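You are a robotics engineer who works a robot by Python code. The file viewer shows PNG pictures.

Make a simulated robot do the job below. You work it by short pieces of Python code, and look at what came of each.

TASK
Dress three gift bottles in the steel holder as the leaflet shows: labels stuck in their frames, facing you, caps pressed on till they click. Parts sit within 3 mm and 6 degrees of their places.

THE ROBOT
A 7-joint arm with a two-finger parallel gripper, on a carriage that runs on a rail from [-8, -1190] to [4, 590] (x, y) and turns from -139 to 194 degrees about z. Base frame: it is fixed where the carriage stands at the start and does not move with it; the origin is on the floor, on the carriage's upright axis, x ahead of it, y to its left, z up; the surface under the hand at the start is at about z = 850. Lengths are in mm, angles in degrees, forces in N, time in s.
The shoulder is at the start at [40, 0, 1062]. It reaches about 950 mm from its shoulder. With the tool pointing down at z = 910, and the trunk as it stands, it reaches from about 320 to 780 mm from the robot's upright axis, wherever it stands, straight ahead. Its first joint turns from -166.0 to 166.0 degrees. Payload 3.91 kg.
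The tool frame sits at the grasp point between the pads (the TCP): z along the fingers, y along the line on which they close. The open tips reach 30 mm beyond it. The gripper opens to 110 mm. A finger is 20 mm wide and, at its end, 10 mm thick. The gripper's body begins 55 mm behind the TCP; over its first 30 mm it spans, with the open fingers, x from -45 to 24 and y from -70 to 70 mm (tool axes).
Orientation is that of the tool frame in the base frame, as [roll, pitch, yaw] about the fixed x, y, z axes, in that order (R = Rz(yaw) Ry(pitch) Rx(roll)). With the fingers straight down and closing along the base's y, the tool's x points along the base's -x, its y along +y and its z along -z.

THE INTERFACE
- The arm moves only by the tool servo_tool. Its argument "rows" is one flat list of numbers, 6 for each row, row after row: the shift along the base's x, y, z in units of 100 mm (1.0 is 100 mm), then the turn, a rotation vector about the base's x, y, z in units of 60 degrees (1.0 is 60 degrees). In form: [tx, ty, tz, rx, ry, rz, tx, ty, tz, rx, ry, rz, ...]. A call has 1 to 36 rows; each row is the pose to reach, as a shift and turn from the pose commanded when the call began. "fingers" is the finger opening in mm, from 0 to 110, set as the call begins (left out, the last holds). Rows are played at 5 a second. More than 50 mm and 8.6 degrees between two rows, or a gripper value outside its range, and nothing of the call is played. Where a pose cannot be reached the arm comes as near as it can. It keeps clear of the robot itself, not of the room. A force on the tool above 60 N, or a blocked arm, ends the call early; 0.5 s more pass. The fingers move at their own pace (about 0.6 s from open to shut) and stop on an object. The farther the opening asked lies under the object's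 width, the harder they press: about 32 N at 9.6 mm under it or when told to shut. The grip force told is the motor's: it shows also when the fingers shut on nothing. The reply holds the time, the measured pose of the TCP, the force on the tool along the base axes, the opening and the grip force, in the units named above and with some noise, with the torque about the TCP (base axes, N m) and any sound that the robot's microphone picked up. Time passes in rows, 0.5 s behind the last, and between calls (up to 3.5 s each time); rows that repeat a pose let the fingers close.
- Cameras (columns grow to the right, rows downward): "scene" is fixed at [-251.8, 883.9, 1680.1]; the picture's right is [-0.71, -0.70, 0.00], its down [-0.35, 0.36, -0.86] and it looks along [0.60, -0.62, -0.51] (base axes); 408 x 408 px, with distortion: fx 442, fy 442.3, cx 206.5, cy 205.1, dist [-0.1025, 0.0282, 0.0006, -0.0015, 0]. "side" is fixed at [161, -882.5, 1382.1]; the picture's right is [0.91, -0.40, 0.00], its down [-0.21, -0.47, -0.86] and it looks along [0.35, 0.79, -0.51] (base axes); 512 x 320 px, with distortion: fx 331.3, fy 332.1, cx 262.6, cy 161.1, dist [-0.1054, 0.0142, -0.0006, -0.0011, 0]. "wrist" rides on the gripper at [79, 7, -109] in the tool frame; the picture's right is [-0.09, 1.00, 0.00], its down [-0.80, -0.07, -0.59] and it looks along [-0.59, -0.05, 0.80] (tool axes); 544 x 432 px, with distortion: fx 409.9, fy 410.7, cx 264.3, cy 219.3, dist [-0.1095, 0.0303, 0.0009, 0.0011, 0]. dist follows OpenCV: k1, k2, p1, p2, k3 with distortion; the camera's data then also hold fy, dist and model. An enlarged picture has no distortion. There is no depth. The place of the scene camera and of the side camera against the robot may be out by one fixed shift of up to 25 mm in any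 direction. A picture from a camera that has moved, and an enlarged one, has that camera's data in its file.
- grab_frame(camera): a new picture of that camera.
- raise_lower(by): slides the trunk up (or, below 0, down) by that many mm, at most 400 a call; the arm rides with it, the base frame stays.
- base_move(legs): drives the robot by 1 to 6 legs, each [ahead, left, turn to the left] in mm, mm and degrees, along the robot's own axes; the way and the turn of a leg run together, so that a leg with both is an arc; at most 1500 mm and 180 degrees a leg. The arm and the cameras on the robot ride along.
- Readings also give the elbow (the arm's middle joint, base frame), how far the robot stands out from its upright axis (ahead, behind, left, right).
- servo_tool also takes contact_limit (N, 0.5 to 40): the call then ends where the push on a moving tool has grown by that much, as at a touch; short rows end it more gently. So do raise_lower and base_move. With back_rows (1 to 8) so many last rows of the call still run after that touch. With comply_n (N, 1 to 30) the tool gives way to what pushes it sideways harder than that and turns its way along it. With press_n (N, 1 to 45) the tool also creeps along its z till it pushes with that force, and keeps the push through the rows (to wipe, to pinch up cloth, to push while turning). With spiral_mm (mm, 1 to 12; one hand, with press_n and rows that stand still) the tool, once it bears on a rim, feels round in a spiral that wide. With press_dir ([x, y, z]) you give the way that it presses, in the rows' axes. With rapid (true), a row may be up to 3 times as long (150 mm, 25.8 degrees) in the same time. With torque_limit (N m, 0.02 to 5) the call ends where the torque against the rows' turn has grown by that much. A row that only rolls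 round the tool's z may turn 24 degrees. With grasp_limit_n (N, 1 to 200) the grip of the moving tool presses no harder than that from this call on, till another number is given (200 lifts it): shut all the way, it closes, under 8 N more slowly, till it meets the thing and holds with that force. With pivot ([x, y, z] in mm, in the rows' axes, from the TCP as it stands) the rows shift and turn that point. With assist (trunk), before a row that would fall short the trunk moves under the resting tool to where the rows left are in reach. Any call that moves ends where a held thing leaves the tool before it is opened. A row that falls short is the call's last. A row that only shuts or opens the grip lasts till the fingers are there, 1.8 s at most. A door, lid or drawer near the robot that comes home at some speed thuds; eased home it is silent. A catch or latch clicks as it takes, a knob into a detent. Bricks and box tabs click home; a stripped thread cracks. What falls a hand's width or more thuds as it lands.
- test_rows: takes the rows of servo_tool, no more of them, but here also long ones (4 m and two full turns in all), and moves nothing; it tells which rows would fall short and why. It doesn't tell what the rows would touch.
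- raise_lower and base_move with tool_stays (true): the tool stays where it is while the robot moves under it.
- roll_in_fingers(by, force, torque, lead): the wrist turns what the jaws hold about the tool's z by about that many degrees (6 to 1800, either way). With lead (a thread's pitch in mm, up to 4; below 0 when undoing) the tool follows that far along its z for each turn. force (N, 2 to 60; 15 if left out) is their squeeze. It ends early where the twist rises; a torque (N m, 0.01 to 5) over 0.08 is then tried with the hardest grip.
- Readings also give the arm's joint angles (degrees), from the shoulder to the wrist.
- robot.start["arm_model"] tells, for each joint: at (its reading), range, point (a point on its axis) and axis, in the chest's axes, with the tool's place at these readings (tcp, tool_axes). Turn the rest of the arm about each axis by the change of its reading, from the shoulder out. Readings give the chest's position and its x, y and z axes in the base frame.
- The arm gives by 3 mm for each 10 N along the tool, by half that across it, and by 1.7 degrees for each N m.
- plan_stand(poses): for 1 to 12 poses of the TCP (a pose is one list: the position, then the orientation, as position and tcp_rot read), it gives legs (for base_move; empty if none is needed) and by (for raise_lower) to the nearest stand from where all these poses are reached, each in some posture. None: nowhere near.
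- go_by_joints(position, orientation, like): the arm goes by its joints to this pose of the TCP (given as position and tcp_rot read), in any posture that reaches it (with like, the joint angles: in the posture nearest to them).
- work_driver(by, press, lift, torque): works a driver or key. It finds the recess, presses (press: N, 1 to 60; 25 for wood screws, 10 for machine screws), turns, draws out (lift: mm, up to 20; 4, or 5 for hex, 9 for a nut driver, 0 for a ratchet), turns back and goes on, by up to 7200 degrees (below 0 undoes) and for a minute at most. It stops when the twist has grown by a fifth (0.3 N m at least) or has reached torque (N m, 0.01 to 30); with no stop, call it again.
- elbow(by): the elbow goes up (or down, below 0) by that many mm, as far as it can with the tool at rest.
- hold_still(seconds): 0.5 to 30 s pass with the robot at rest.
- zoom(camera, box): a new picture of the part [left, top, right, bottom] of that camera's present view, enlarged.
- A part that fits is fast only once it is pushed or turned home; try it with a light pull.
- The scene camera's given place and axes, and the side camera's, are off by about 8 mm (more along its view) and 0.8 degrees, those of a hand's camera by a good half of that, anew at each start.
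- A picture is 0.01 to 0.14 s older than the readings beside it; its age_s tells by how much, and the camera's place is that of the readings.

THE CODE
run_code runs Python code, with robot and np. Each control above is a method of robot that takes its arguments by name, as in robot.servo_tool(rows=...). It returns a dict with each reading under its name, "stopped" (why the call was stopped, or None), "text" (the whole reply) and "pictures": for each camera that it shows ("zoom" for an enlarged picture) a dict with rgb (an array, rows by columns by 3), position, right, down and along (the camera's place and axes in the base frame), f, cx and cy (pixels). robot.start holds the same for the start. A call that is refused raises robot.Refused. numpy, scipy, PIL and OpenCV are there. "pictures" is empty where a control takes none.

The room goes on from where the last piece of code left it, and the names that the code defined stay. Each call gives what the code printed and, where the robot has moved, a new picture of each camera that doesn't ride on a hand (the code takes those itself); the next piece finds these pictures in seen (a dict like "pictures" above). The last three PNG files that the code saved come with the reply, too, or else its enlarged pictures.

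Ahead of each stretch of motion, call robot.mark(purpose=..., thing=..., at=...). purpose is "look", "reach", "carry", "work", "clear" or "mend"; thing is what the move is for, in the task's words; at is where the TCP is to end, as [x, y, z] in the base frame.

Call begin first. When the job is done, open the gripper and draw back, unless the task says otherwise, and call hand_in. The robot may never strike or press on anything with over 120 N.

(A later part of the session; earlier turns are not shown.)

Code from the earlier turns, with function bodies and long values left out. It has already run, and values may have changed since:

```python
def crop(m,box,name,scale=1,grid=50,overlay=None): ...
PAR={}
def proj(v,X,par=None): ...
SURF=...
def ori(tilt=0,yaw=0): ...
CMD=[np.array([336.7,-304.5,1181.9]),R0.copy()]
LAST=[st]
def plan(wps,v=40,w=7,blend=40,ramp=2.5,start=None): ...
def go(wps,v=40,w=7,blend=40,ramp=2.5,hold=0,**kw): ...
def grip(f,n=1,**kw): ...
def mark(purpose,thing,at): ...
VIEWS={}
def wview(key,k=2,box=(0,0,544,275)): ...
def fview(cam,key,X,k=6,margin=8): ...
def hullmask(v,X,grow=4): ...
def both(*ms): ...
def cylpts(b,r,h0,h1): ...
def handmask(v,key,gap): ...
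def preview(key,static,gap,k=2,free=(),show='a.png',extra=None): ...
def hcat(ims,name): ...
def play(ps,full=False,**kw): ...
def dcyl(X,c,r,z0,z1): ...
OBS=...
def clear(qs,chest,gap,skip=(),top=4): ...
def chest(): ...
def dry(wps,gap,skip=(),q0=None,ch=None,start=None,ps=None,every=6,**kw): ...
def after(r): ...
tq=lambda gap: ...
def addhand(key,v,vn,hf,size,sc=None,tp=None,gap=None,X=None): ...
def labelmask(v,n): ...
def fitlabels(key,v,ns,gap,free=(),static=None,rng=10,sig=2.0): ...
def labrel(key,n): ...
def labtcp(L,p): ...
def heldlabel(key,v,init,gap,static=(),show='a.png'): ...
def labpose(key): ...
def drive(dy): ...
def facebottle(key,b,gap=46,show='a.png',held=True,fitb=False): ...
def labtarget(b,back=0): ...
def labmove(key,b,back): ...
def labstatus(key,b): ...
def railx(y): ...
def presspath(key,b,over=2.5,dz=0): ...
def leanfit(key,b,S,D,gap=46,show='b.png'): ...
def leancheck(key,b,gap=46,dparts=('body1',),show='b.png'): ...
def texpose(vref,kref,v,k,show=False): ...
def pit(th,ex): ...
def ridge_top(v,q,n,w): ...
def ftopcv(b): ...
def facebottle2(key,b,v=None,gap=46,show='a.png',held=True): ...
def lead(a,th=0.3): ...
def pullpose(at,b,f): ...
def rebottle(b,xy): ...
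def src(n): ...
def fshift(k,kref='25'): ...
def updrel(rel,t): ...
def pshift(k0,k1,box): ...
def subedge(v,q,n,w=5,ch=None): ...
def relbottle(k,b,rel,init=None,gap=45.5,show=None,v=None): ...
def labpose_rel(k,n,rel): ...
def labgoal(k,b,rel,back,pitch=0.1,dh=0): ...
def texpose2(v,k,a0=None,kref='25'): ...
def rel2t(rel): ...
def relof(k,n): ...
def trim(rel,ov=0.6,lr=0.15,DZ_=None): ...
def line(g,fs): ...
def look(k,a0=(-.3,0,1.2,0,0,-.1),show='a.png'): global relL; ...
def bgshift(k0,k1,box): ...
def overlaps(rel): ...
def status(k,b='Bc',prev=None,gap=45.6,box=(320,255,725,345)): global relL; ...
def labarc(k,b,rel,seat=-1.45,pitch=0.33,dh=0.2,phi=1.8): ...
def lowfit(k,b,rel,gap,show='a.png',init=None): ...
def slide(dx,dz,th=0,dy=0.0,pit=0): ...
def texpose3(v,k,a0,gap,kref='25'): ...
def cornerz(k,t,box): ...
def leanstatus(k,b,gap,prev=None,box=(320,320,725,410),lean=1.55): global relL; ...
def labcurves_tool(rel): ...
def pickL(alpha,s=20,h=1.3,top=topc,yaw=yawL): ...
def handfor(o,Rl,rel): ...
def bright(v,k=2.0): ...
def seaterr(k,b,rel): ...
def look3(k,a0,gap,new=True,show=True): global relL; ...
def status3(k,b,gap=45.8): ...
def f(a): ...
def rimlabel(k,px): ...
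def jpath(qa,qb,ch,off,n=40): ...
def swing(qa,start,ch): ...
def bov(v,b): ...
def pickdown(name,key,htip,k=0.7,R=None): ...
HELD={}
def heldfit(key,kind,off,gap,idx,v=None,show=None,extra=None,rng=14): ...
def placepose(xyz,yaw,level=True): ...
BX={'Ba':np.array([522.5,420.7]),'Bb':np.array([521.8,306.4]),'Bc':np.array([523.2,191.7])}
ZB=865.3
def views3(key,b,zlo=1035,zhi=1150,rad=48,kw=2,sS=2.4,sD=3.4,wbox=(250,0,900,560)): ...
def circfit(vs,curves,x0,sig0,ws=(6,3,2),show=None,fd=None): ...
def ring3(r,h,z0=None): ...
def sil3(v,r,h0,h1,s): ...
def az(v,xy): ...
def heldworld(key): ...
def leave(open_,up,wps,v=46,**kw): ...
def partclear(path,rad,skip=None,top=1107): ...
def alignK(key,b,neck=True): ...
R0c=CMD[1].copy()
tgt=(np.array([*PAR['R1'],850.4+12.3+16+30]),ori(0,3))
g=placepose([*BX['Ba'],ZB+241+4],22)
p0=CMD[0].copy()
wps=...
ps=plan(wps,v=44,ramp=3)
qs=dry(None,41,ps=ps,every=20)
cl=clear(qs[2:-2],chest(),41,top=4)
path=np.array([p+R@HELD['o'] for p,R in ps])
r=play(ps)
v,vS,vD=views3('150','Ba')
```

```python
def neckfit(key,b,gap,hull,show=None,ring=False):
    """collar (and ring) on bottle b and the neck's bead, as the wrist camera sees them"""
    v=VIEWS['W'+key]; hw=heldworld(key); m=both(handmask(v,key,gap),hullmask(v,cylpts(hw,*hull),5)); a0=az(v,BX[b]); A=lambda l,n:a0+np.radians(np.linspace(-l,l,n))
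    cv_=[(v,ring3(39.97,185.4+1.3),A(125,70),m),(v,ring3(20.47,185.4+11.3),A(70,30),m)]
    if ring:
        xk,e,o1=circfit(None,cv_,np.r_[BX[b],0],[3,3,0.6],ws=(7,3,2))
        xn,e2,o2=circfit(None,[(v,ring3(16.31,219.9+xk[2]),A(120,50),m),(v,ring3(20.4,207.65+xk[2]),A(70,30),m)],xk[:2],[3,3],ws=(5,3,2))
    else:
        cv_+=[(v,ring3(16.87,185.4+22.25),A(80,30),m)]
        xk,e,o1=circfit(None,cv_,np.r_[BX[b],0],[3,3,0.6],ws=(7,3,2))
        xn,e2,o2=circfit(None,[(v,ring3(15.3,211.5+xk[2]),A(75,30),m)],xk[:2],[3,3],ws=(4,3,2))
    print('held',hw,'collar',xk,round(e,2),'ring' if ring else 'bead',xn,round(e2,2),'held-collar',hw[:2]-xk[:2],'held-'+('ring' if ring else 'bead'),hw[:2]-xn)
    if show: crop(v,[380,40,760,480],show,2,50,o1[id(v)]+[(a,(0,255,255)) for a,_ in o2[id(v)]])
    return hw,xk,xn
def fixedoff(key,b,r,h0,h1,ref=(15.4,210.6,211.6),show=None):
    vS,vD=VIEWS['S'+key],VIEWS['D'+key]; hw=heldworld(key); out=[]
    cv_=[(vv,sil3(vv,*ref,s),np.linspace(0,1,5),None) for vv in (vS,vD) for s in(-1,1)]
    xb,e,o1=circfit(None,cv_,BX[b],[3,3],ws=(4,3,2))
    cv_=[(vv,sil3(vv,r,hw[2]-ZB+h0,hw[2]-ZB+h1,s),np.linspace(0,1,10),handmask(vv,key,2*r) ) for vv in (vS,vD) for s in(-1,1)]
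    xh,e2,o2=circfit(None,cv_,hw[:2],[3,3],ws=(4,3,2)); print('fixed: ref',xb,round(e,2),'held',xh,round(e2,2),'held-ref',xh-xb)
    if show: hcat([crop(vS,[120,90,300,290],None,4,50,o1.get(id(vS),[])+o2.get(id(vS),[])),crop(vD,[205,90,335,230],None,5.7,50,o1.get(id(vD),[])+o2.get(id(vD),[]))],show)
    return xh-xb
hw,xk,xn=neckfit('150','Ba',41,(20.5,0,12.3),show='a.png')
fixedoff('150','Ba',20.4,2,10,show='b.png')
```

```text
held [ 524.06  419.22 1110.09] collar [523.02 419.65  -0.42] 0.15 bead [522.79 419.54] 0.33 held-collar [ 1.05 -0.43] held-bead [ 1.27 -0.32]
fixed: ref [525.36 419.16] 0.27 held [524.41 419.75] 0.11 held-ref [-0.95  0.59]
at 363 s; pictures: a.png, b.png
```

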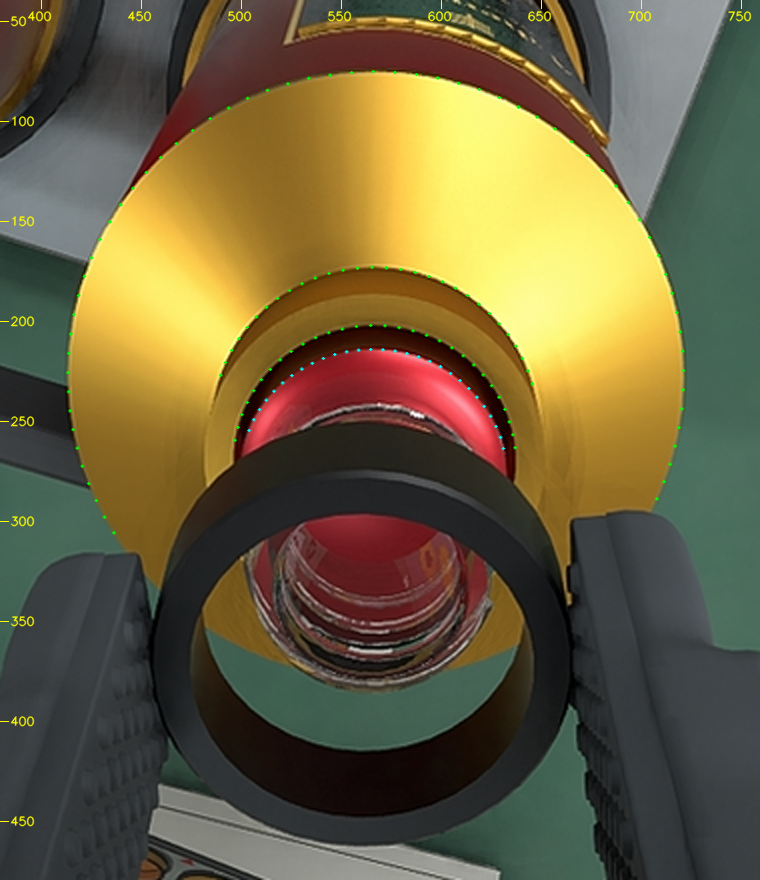

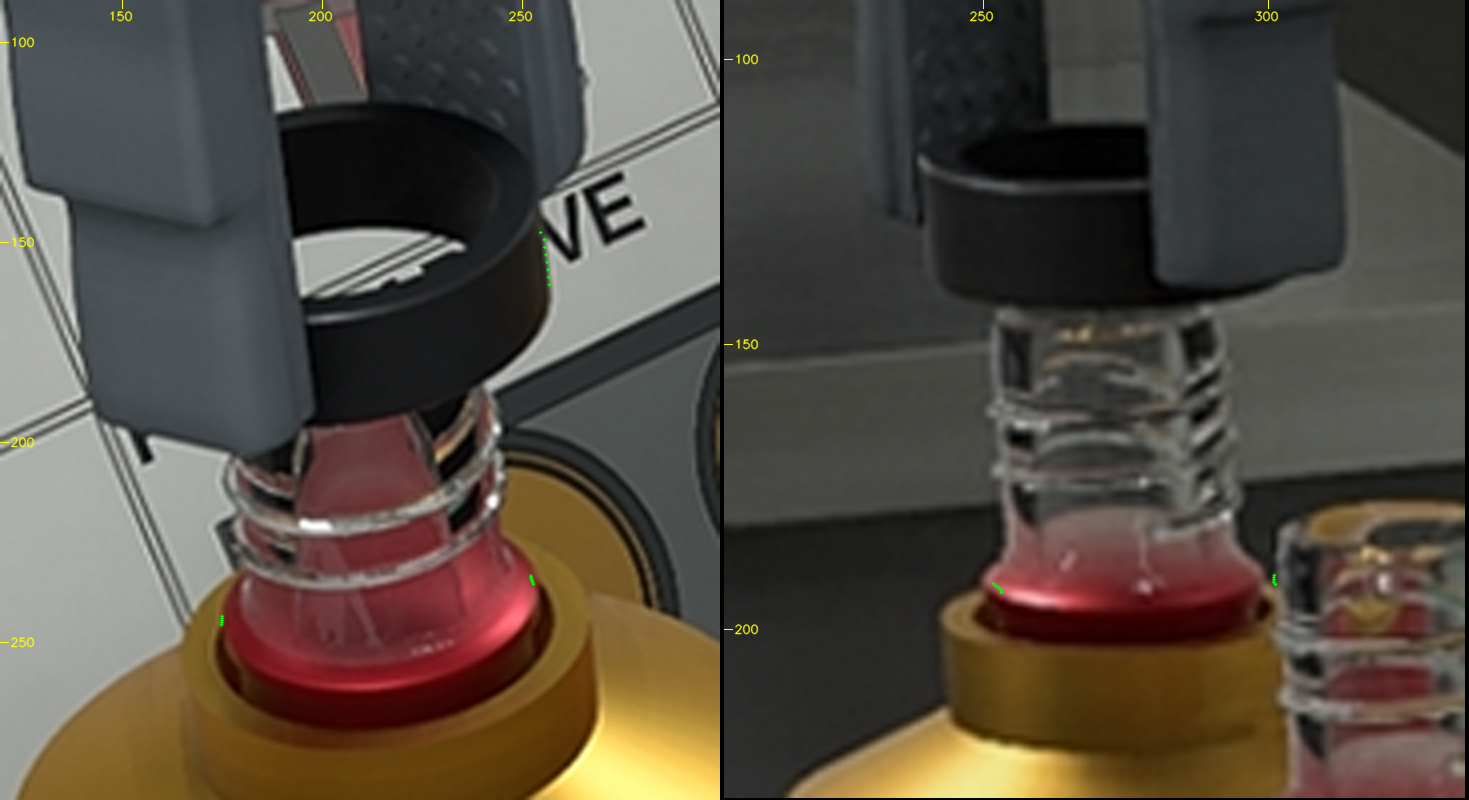

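```python
p0=CMD[0].copy(); R_=CMD[1].copy()
mark('carry','black ring onto the far bottle',p0+[-1.2,0.4,-37.2])
ps=plan([(p0+[-1.2,0.4,-3],R_,2),(p0+[-1.2,0.4,-27],R_)],v=9,ramp=2)
print(len(ps)); r=play(ps,contact_limit=3.0)
v,vS,vD=views3('151','Ba')
print(neckfit('151','Ba',40.7,(20.4,0,12.3),show='c.png'))
```

```text
6
t 364.9 pos [ 523.5  420.2 1115.7] err [ 1.26  0.06 -0.19] [-0.01  0.36  0.5 ] F [-0.2, 0.0, 0.7] M [0.03, -0.01, 0.0] gap 40.7 grip 6.9 q [-44, 41, -9, 55, 6, 85, 15] stop None
   extra {"joints allow a turn about the tool's z of": [170.0, -200.0]}
held [ 522.68  419.98 1083.28] collar [523.55 419.69  -0.15] 0.11 bead [523.55 419.69] 0.0 held-collar [-0.87  0.29] held-bead [-0.87  0.29]
Traceback (most recent call last):
  File "code254", line 6, in <module>
    print(neckfit('151','Ba',40.7,(20.4,0,12.3),show='c.png'))
          ~~~~~~~^^^^^^^^^^^^^^^^^^^^^^^^^^^^^^^^^^^^^^^^^^^^
  File "code252", line 13, in neckfit
    if show: crop(v,[380,40,760,480],show,2,50,o1[id(v)]+[(a,(0,255,255)) for a,_ in o2[id(v)]])
                                                                                     ~~^^^^^^^
KeyError: 139926916933120
at 365 s; pictures: scene, side, b.png, a.png
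```

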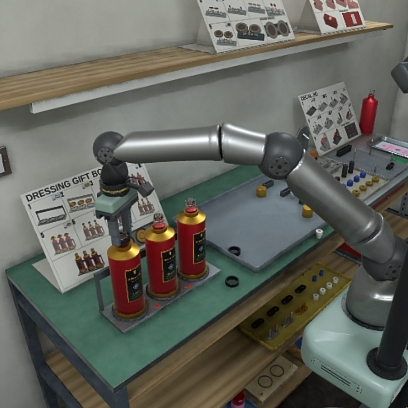

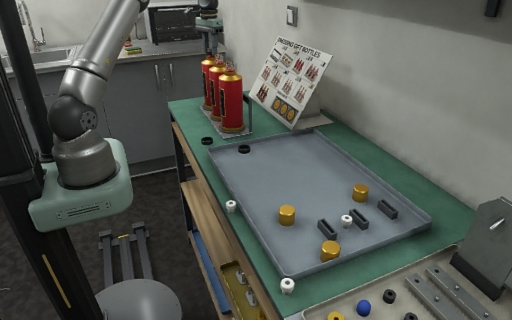

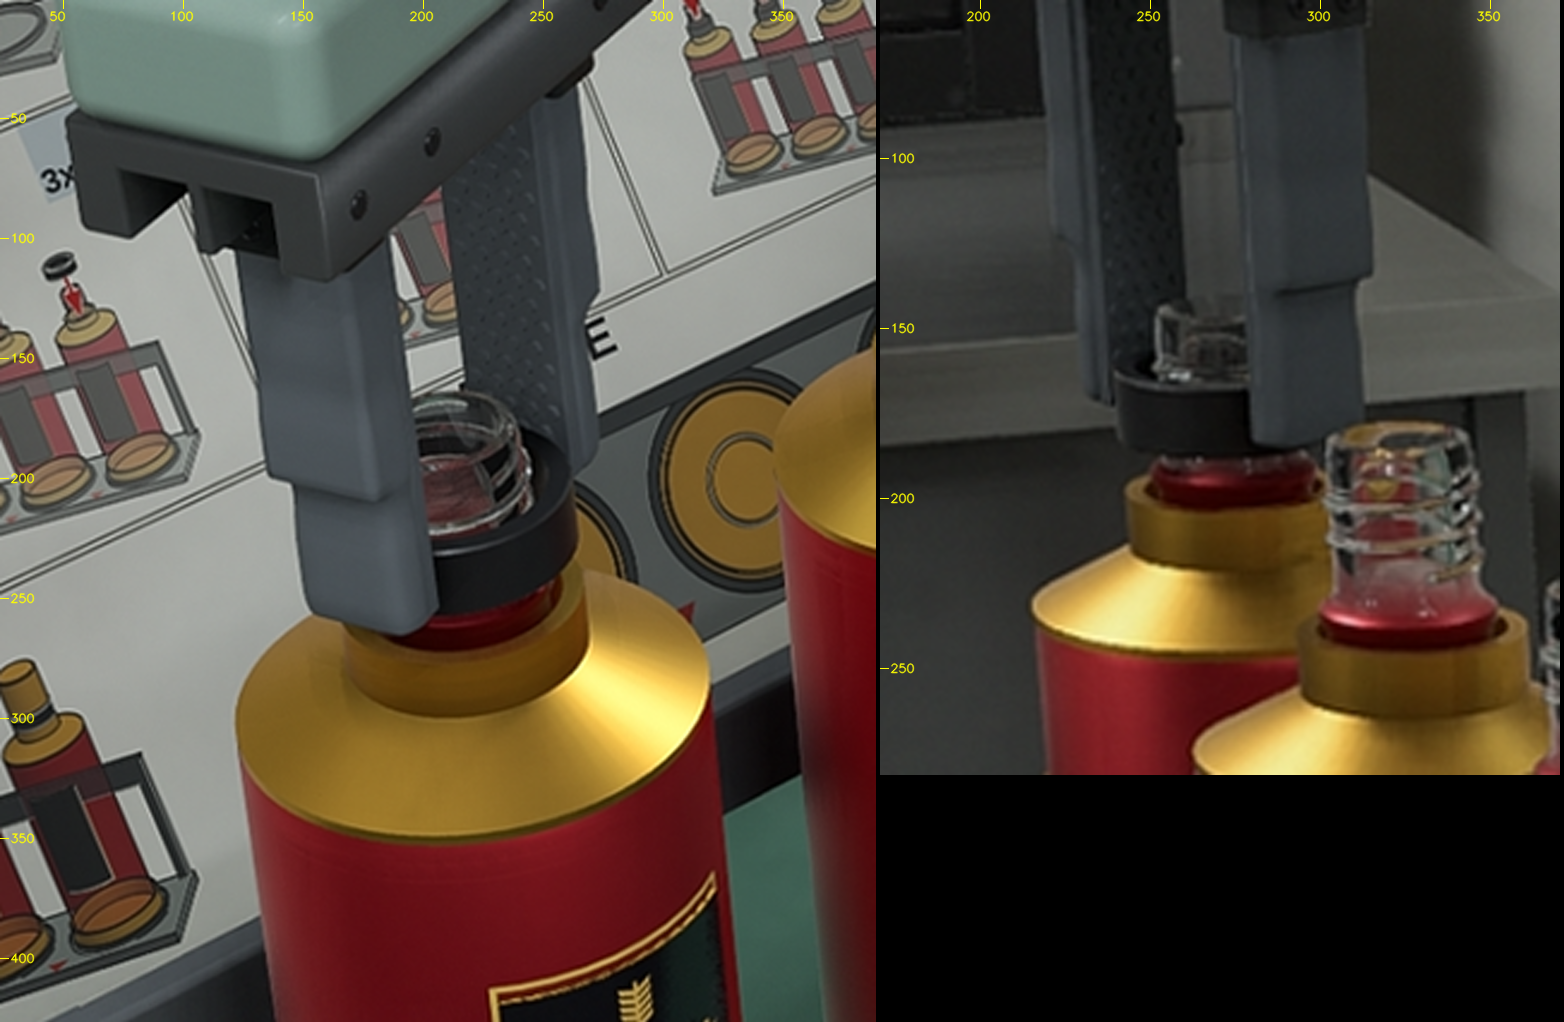

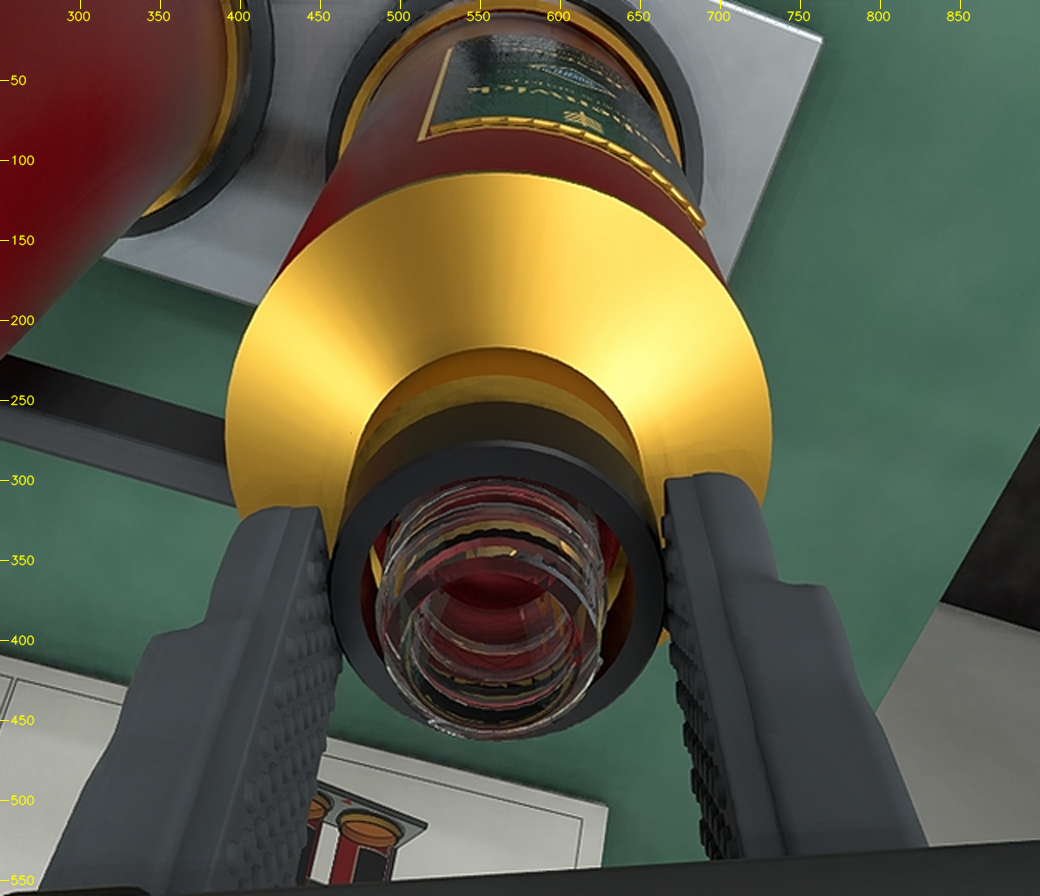

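```python
p0=CMD[0].copy(); R_=CMD[1].copy()
ps=[(p0+[0.5,-0.3,-2.5],R_),(p0+[0.6,-0.35,-5.5],R_),(p0+[0.6,-0.35,-8.3],R_),(p0+[0.6,-0.35,-10.3],R_)]
r=play(ps,contact_limit=3.0)
v,vS,vD=views3('152','Ba')
print(heldworld('152'))
try: print(neckfit('152','Ba',40.7,(20.4,0,12.3)))
except Exception as e: print('fit',e)
```

```text
t 366.1 pos [ 524.1  419.3 1106.7] err [ 1.26 -0.49  1.11] [0.03 0.27 0.5 ] F [1.1, 0.5, 1.8] M [0.02, 0.01, 0.01] gap 40.7 grip 7.2 q [-44, 41, -8, 56, 6, 83, 15] stop None
   extra {"joints allow a turn about the tool's z of": [170.0, -200.0]}
[ 523.4   419.54 1073.55]
held [ 523.4   419.54 1073.55] collar [523.59 420.    -0.34] 0.08 bead [523.59 420.  ] 0.0 held-collar [-0.19 -0.46] held-bead [-0.19 -0.46]
(array([ 523.4 ,  419.54, 1073.55]), array([523.59, 420.  ,  -0.34]), array([523.59, 420.  ]))
at 366 s; pictures: scene, side, b.png, a.png
```

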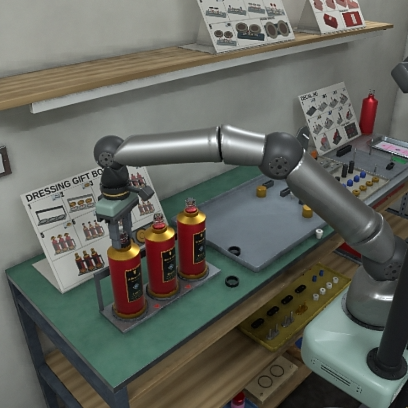

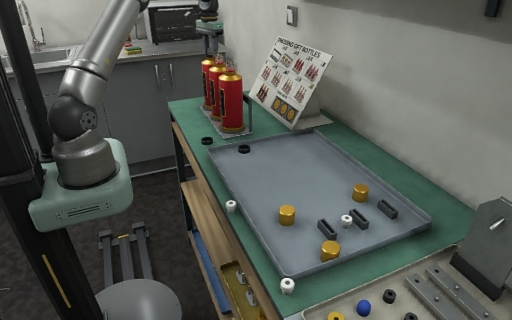

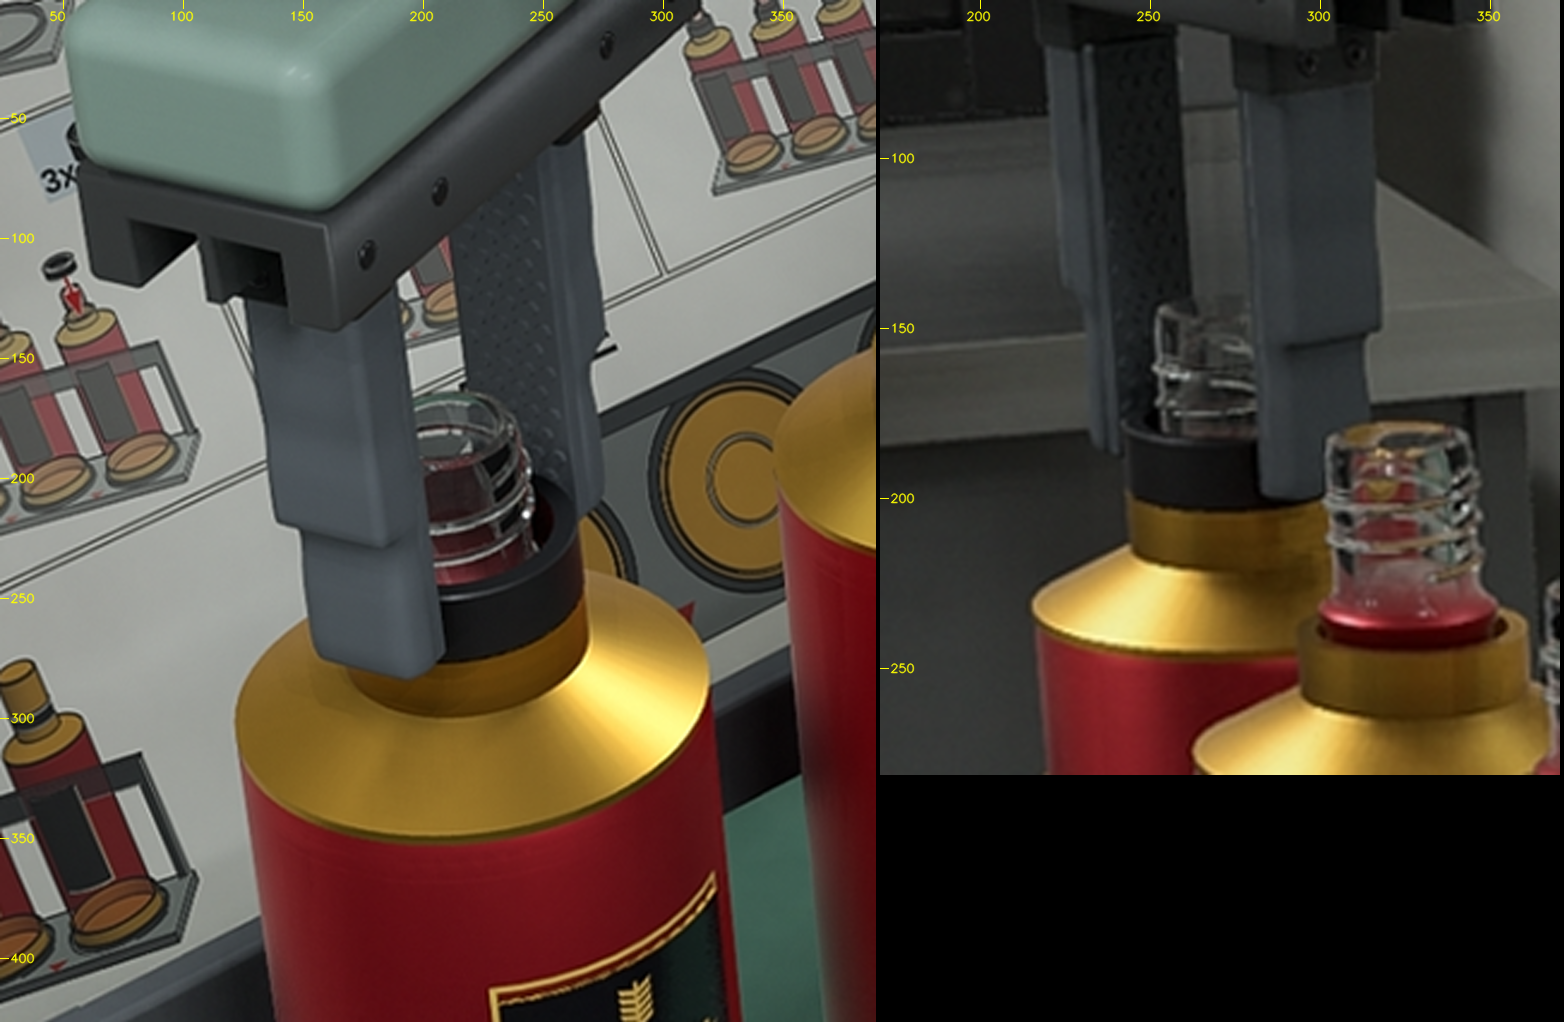

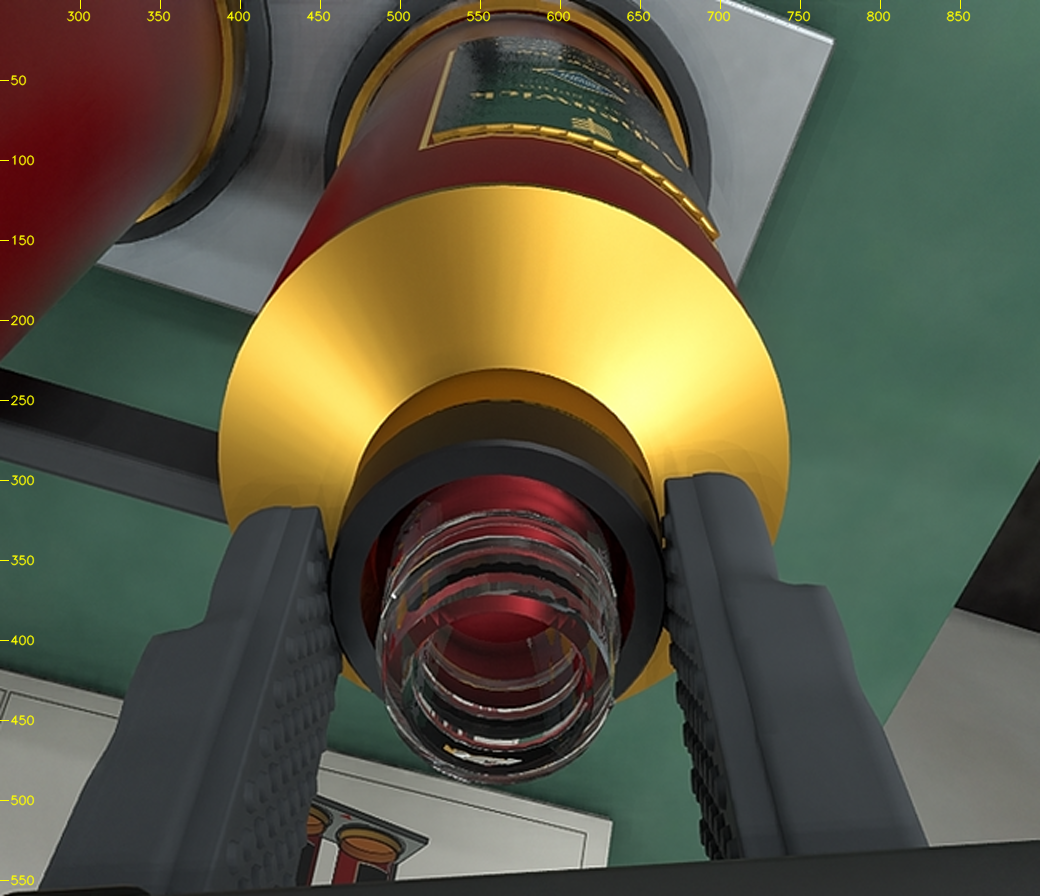

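```python
print(PAR['R2'],PAR['R3'],SURF)
pre=np.array([410.5,138.0,850.4+2.2+30+22]); Rp=ori(0,16)
wps=[(np.array([432,330,1160.]),ori(0,20),70),(np.array([406,150,1040.]),Rp,70),(pre+[0,0,45],Rp,25),(pre,Rp)]
ps=leave(52,62,wps)
qs=dry(None,52,ps=ps,skip=('Ba',),every=3)
for p,R_ in ps: print(np.round(p,1))
print(clear(qs[5:],chest(),52))
```

```text
[410.55 138.04] [503.83  25.29] {'P1': 0, 'P2': 0, 'P3': 1, 'C1': 1, 'C2': 1, 'C3': 1, 'K1': 1, 'K2': 1, 'K3': 0, 'R1': 0, 'R2': 0, 'R3': 1, 'O1': 1, 'O2': 1, 'O3': 1, 'H1': 2, 'H2': 2, 'H3': 2, 'B1': 1, 'B2': 1, 'B3': 1, 'Oa': 1, 'Ob1': 3, 'Ob2': 3, 'Ob3': 3}
rows 16 maxerr 0.0 max dq [ 2.  9.  2. 16.  2.  7.  4.] margin 19.9
    [-45  41  -8  57   6  83  16] [ 241  195 1320]
    [-45  40  -9  49   6  91  16] [ 237  189 1328]
    [-46  17 -10  89   3  74  16] [ 147  105 1412]
    [-41   9 -14 111   3  60   9] [ 118   58 1429]
    [-35  14 -16 125   6  42  -1] [ 152   68 1419]
    [-33  22 -14 127  10  32  -5] [ 196   91 1397]
    [-33  22 -14 127  10  32  -5] [ 196   91 1397]
  clear [('R2', (15, 15, 'hand')), ('bench', (20, 15, 'hand')), ('Bc', (37, 12, 'hand')), ('holder', (42, 15, 'hand'))]
[ 522.8  419.8 1105.6]
[ 522.8  419.8 1112.9]
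[ 522.8  419.8 1134.7]
[ 516.3  413.3 1166.5]
[ 485.3  382.6 1164.4]
[ 456.2  350.5 1159.4]
[ 435.5  314.6 1145.9]
[ 424.6  277.9 1125.2]
[ 419.2  241.7 1101.2]
[ 414.   205.6 1077. ]
[ 409.6  172.3 1049.3]
[ 407.8  148.6 1012.9]
[409.5 140.7 970.1]
[410.5 138.1 933.7]
[410.5 138.  911.9]
[410.5 138.  904.6]
[('R2', (15, 10, 'hand')), ('bench', (20, 10, 'hand')), ('Bc', (37, 7, 'hand')), ('holder', (42, 10, 'hand'))]
at 366 s; pictures: none, as the robot has not moved
```

```python
mark('clear','black ring on the far bottle',ps[3][0])
mark('reach','second black ring',pre)
r=play(ps,fingers=52.0)
v=preview('153',{'R2':[0,1,2]},52)
print(PAR['R2'])
X=np.array([[x,y,z] for x in (470,575) for y in (370,470) for z in (1030,1130)])
vS=fview('scene','153',X,margin=0); vD=fview('side','153',X,margin=0)
def cb(v_,X):
    q=proj(v_,X); return [q[:,0].min(),q[:,1].min(),q[:,0].max(),q[:,1].max()]
hcat([crop(vS,cb(vS,X),None,2.4,50),crop(vD,cb(vD,X),None,3.4,50)],'b.png')
```

```text
t 369.9 pos [408.8 136.7 906.3] err [-1.7 -1.3  1.7] [0.04 0.22 0.3 ] F [0.4, -0.2, -1.1] M [0.01, 0.01, -0.01] gap 52.1 grip 0.0 q [-32, 22, -14, 127, 10, 31, -6] stop None
   extra {"joints allow a turn about the tool's z of": [230.0, -230.0]}
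shift [1. 2.] vis-read [ 0.42  0.37 -0.7 ] vis-cmd [-1.28 -0.93  1.  ]
[410.55 138.04]
at 370 s; pictures: scene, side, a.png, b.png
```

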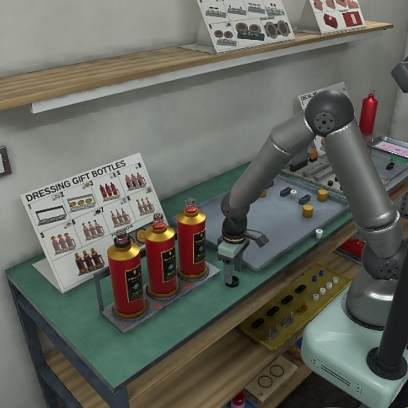

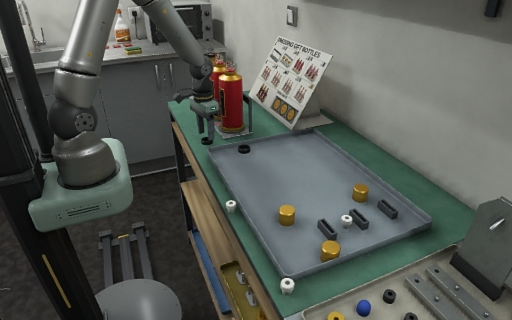

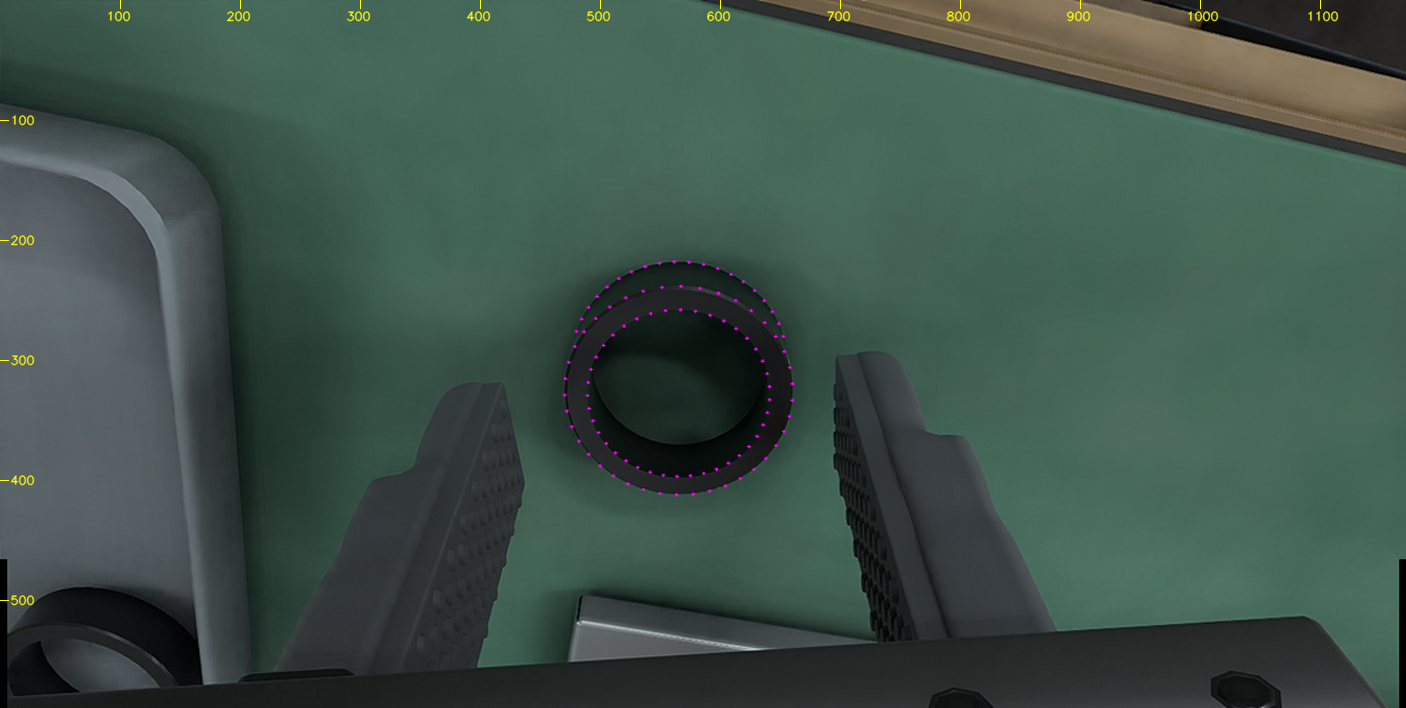

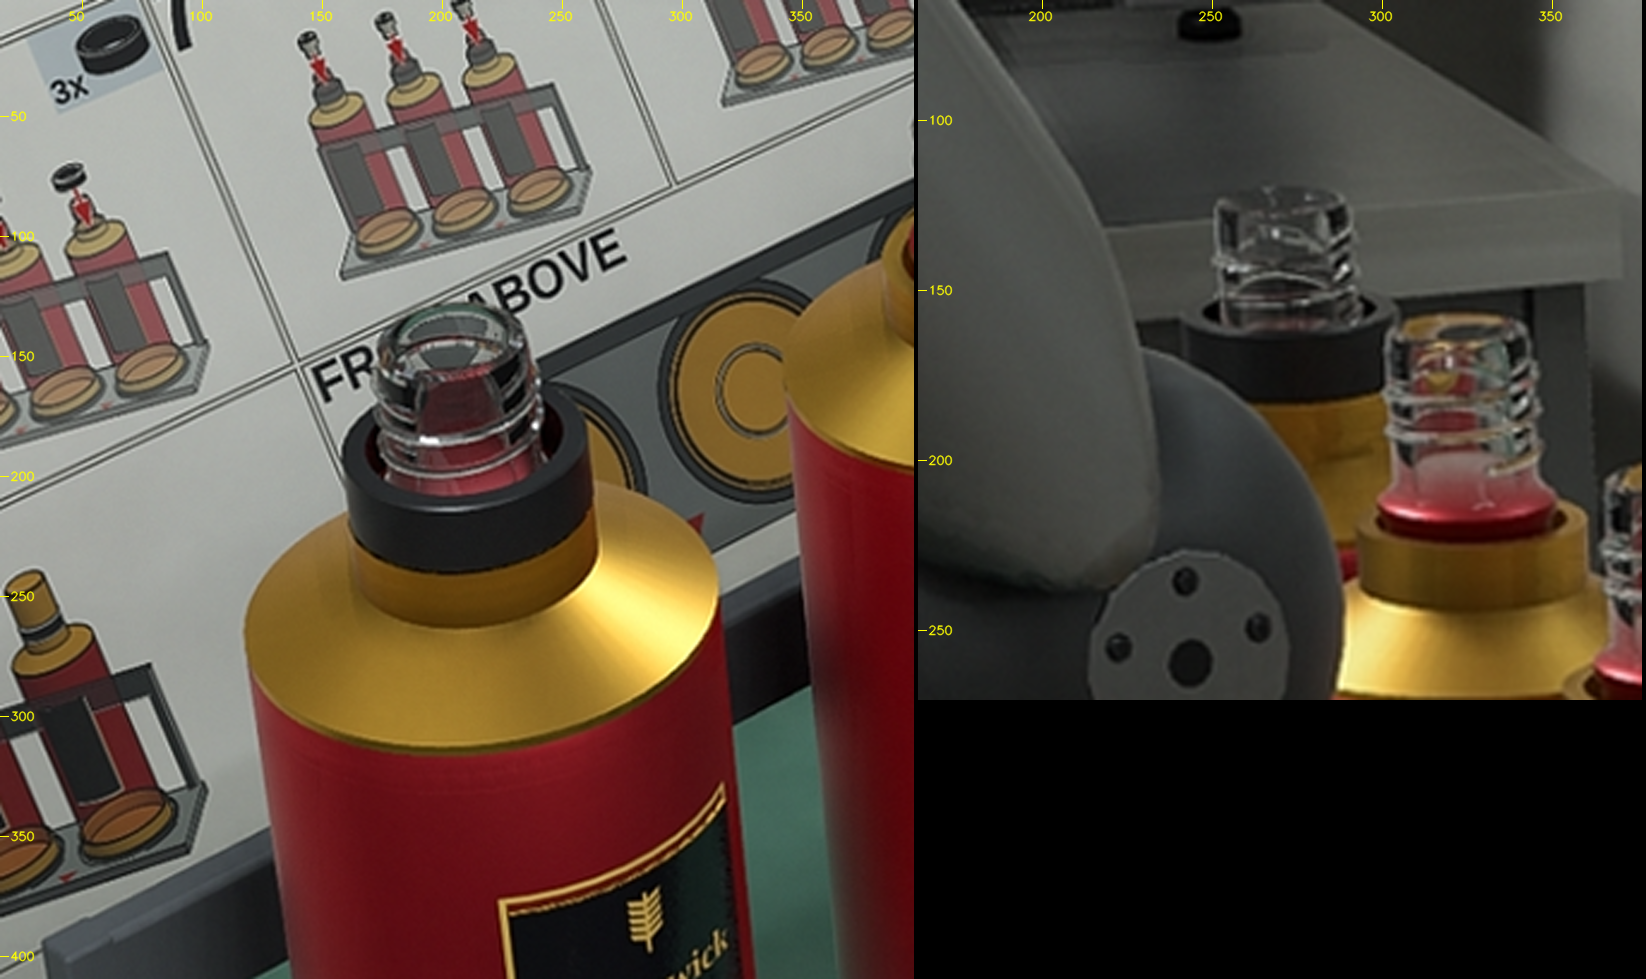

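```python
g_=pickdown('R2','153',2.2); print(g_[0], g_[0]-CMD[0])
mark('reach','second black ring',g_[0])
r=play(line(g_,[0.3,0.68,0.92,1.0]))
r=grip(37,2)
OBS.pop('R2',None)
v=wview('154',2)
heldfit('154','R',[0,0,32.2],LAST[0]['opening'] if 'opening' in LAST[0] else 40.5,[0,1,2],v=v,show='a.png')
print(heldworld('154'))
```

```text
[411.45 138.69 881.92] [  0.95   0.69 -22.68]
t 371.1 pos [411.8 139.3 882.6] err [0.35 0.61 0.68] [0.04 0.22 0.3 ] F [-1.1, 0.0, 0.3] M [-0.03, -0.02, 0.0] gap 52.1 grip 0.0 q [-30, 26, -12, 127, 12, 28, -7] stop None
   extra {"joints allow a turn about the tool's z of": [230.0, -230.0]}
t 373.0 pos [411.7 139.4 882.6] err [0.25 0.71 0.68] [0.04 0.22 0.3 ] F [0.3, -0.1, -0.2] M [-0.02, -0.02, 0.01] gap 40.2 grip 6.3 q [-30, 26, -12, 127, 12, 28, -7] stop None
   extra {'mean force': [0.19, 0.13, -0.08], "joints allow a turn about the tool's z of": [230.0, -230.0]}
Rh154 in tool [ 1.65  0.   31.6 ] tilt in tool (deg) [-0.04 -0.41] world [409.95 138.4  850.34   0.41   0.35]
[409.95 138.4  850.34]
at 373 s; pictures: scene, side, a.png
```

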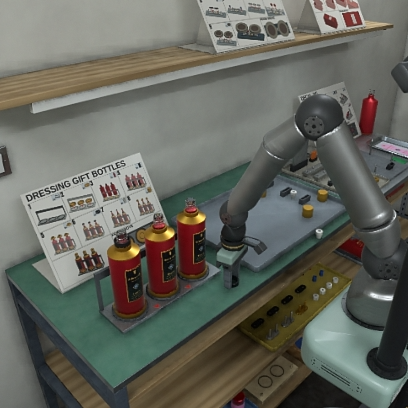

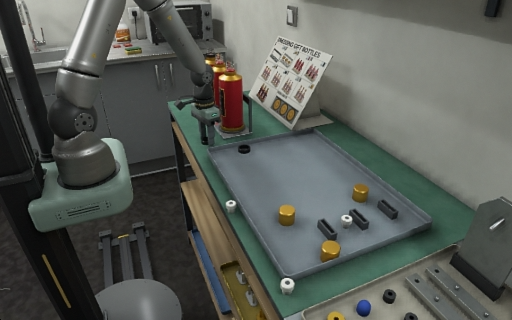

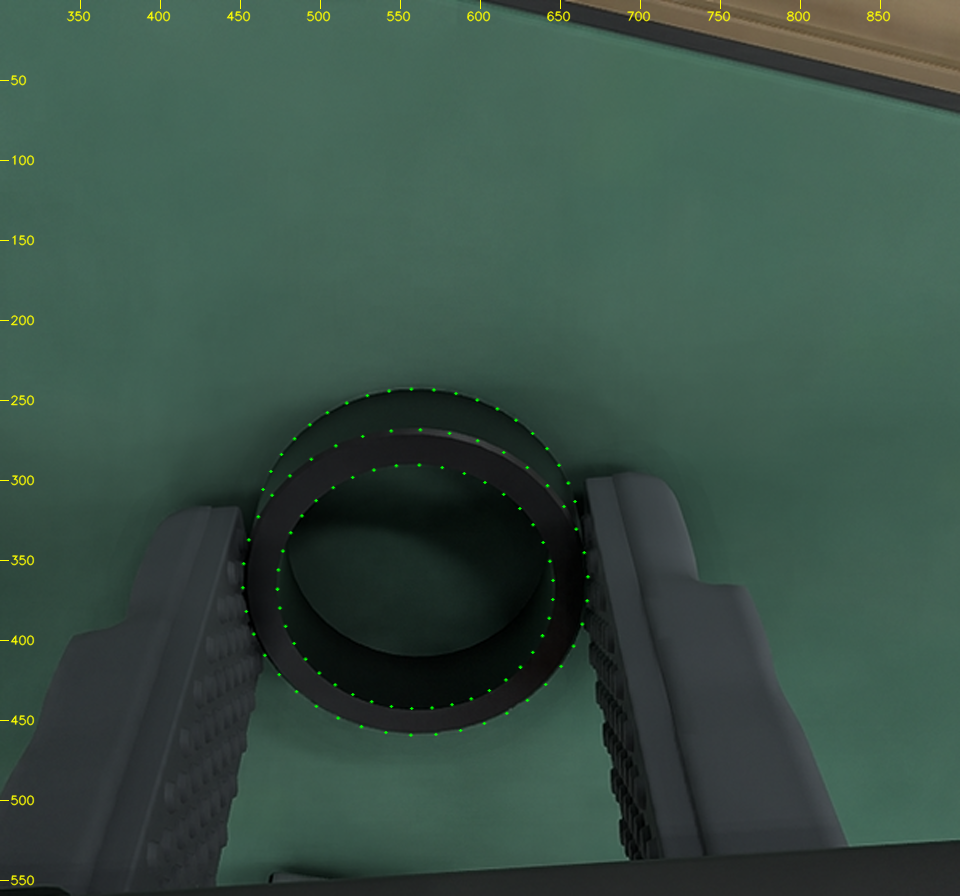

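```python
tgt=placepose([BX['Bb'][0],BX['Bb'][1],1110.5],16); p0=CMD[0].copy(); R_=CMD[1].copy()
wps=[(p0+[-2,0,60],R_,30),(np.array([415,205,1120.]),tgt[1],90),(tgt[0]+[-30,-18,32],tgt[1],30),(tgt[0]+[0,0,16],tgt[1],10),tgt]
ps=plan(wps,v=44,ramp=3)
qs=dry(None,41,ps=ps,every=3)
path=[p+R@HELD['o'] for p,R in ps]
for p in path: print(np.round(p,1))
print(partclear(np.array(path),20.4), partclear(np.array(path[:-3]),20.4))
```

```text
rows 13 maxerr 0.0 max dq [ 2.  6.  1. 10.  2.  7.  4.] margin 19.8
    [-32  25 -13 127  11  29  -6] [ 208   95 1390]
    [-37  14 -16 123   5  44   1] [ 147   69 1421]
    [-41   9 -15 108   2  63  10] [ 116   56 1431]
    [-42  20 -14  81   4  79  12] [ 170  107 1404]
    [-41  28 -13  73   6  79  12] [ 207  135 1377]
    [-41  28 -13  73   6  79  12] [ 207  135 1377]
  clear [('bench', (5, 0, 'hand')), ('Bb', (10, 12, 'hand')), ('Bc', (33, 3, 'hand')), ('holder', (39, 0, 'hand'))]
[409.6 138.2 857.3]
[408.9 138.2 878.1]
[408.3 141.4 912.6]
[409.2 153.8 952.3]
[410.4 168.3 991.3]
[ 412.7  183.5 1030. ]
[ 420.   202.1 1066.4]
[ 434.8  225.2 1097.5]
[ 458.1  252.  1119.1]
[ 484.5  279.6 1135.6]
[ 511.2  299.8 1132.3]
[ 522.   306.3 1117.4]
[ 522.   306.3 1110.5]
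{'Ba': 69.7, 'Bb': 3.5, 'Bc': 40.0} {'Ba': 107.9, 'Bb': 28.1, 'Bc': 40.0}
at 373 s; pictures: none, as the robot has not moved
```

```python
mark('carry','second black ring onto the middle bottle',tgt[0]-[0,0,37.5])
r=play(ps)
v,vS,vD=views3('155','Bb')
heldfit('155','R',HELD['o'],40.3,[0,1,2],v=v,rng=6)
print(neckfit('155','Bb',40.3,(20.4,0,12.3),show='c.png'))
```

```text
t 376.0 pos [ 526.   307.8 1142.2] err [2.49 0.83 0.1 ] [0.04 0.26 0.1 ] F [0.5, 0.1, -0.5] M [0.02, 0.01, -0.03] gap 40.2 grip 7.1 q [-40, 29, -13, 73, 6, 80, 12] stop None
   extra {"joints allow a turn about the tool's z of": [190.0, -200.0]}
Rh155 in tool [ 1.63 -0.04 31.56] tilt in tool (deg) [0.39 0.19] world [ 523.02  306.59 1110.68   -0.47   -0.35]
held [ 523.02  306.59 1110.68] collar [522.43 305.23  -0.01] 0.09 bead [521.39 305.12] 0.34 held-collar [0.6  1.36] held-bead [1.63 1.47]
(array([ 523.02,  306.59, 1110.68]), array([522.43, 305.23,  -0.01]), array([521.39, 305.12]))
at 376 s; pictures: scene, side, b.png, a.png, c.png
```

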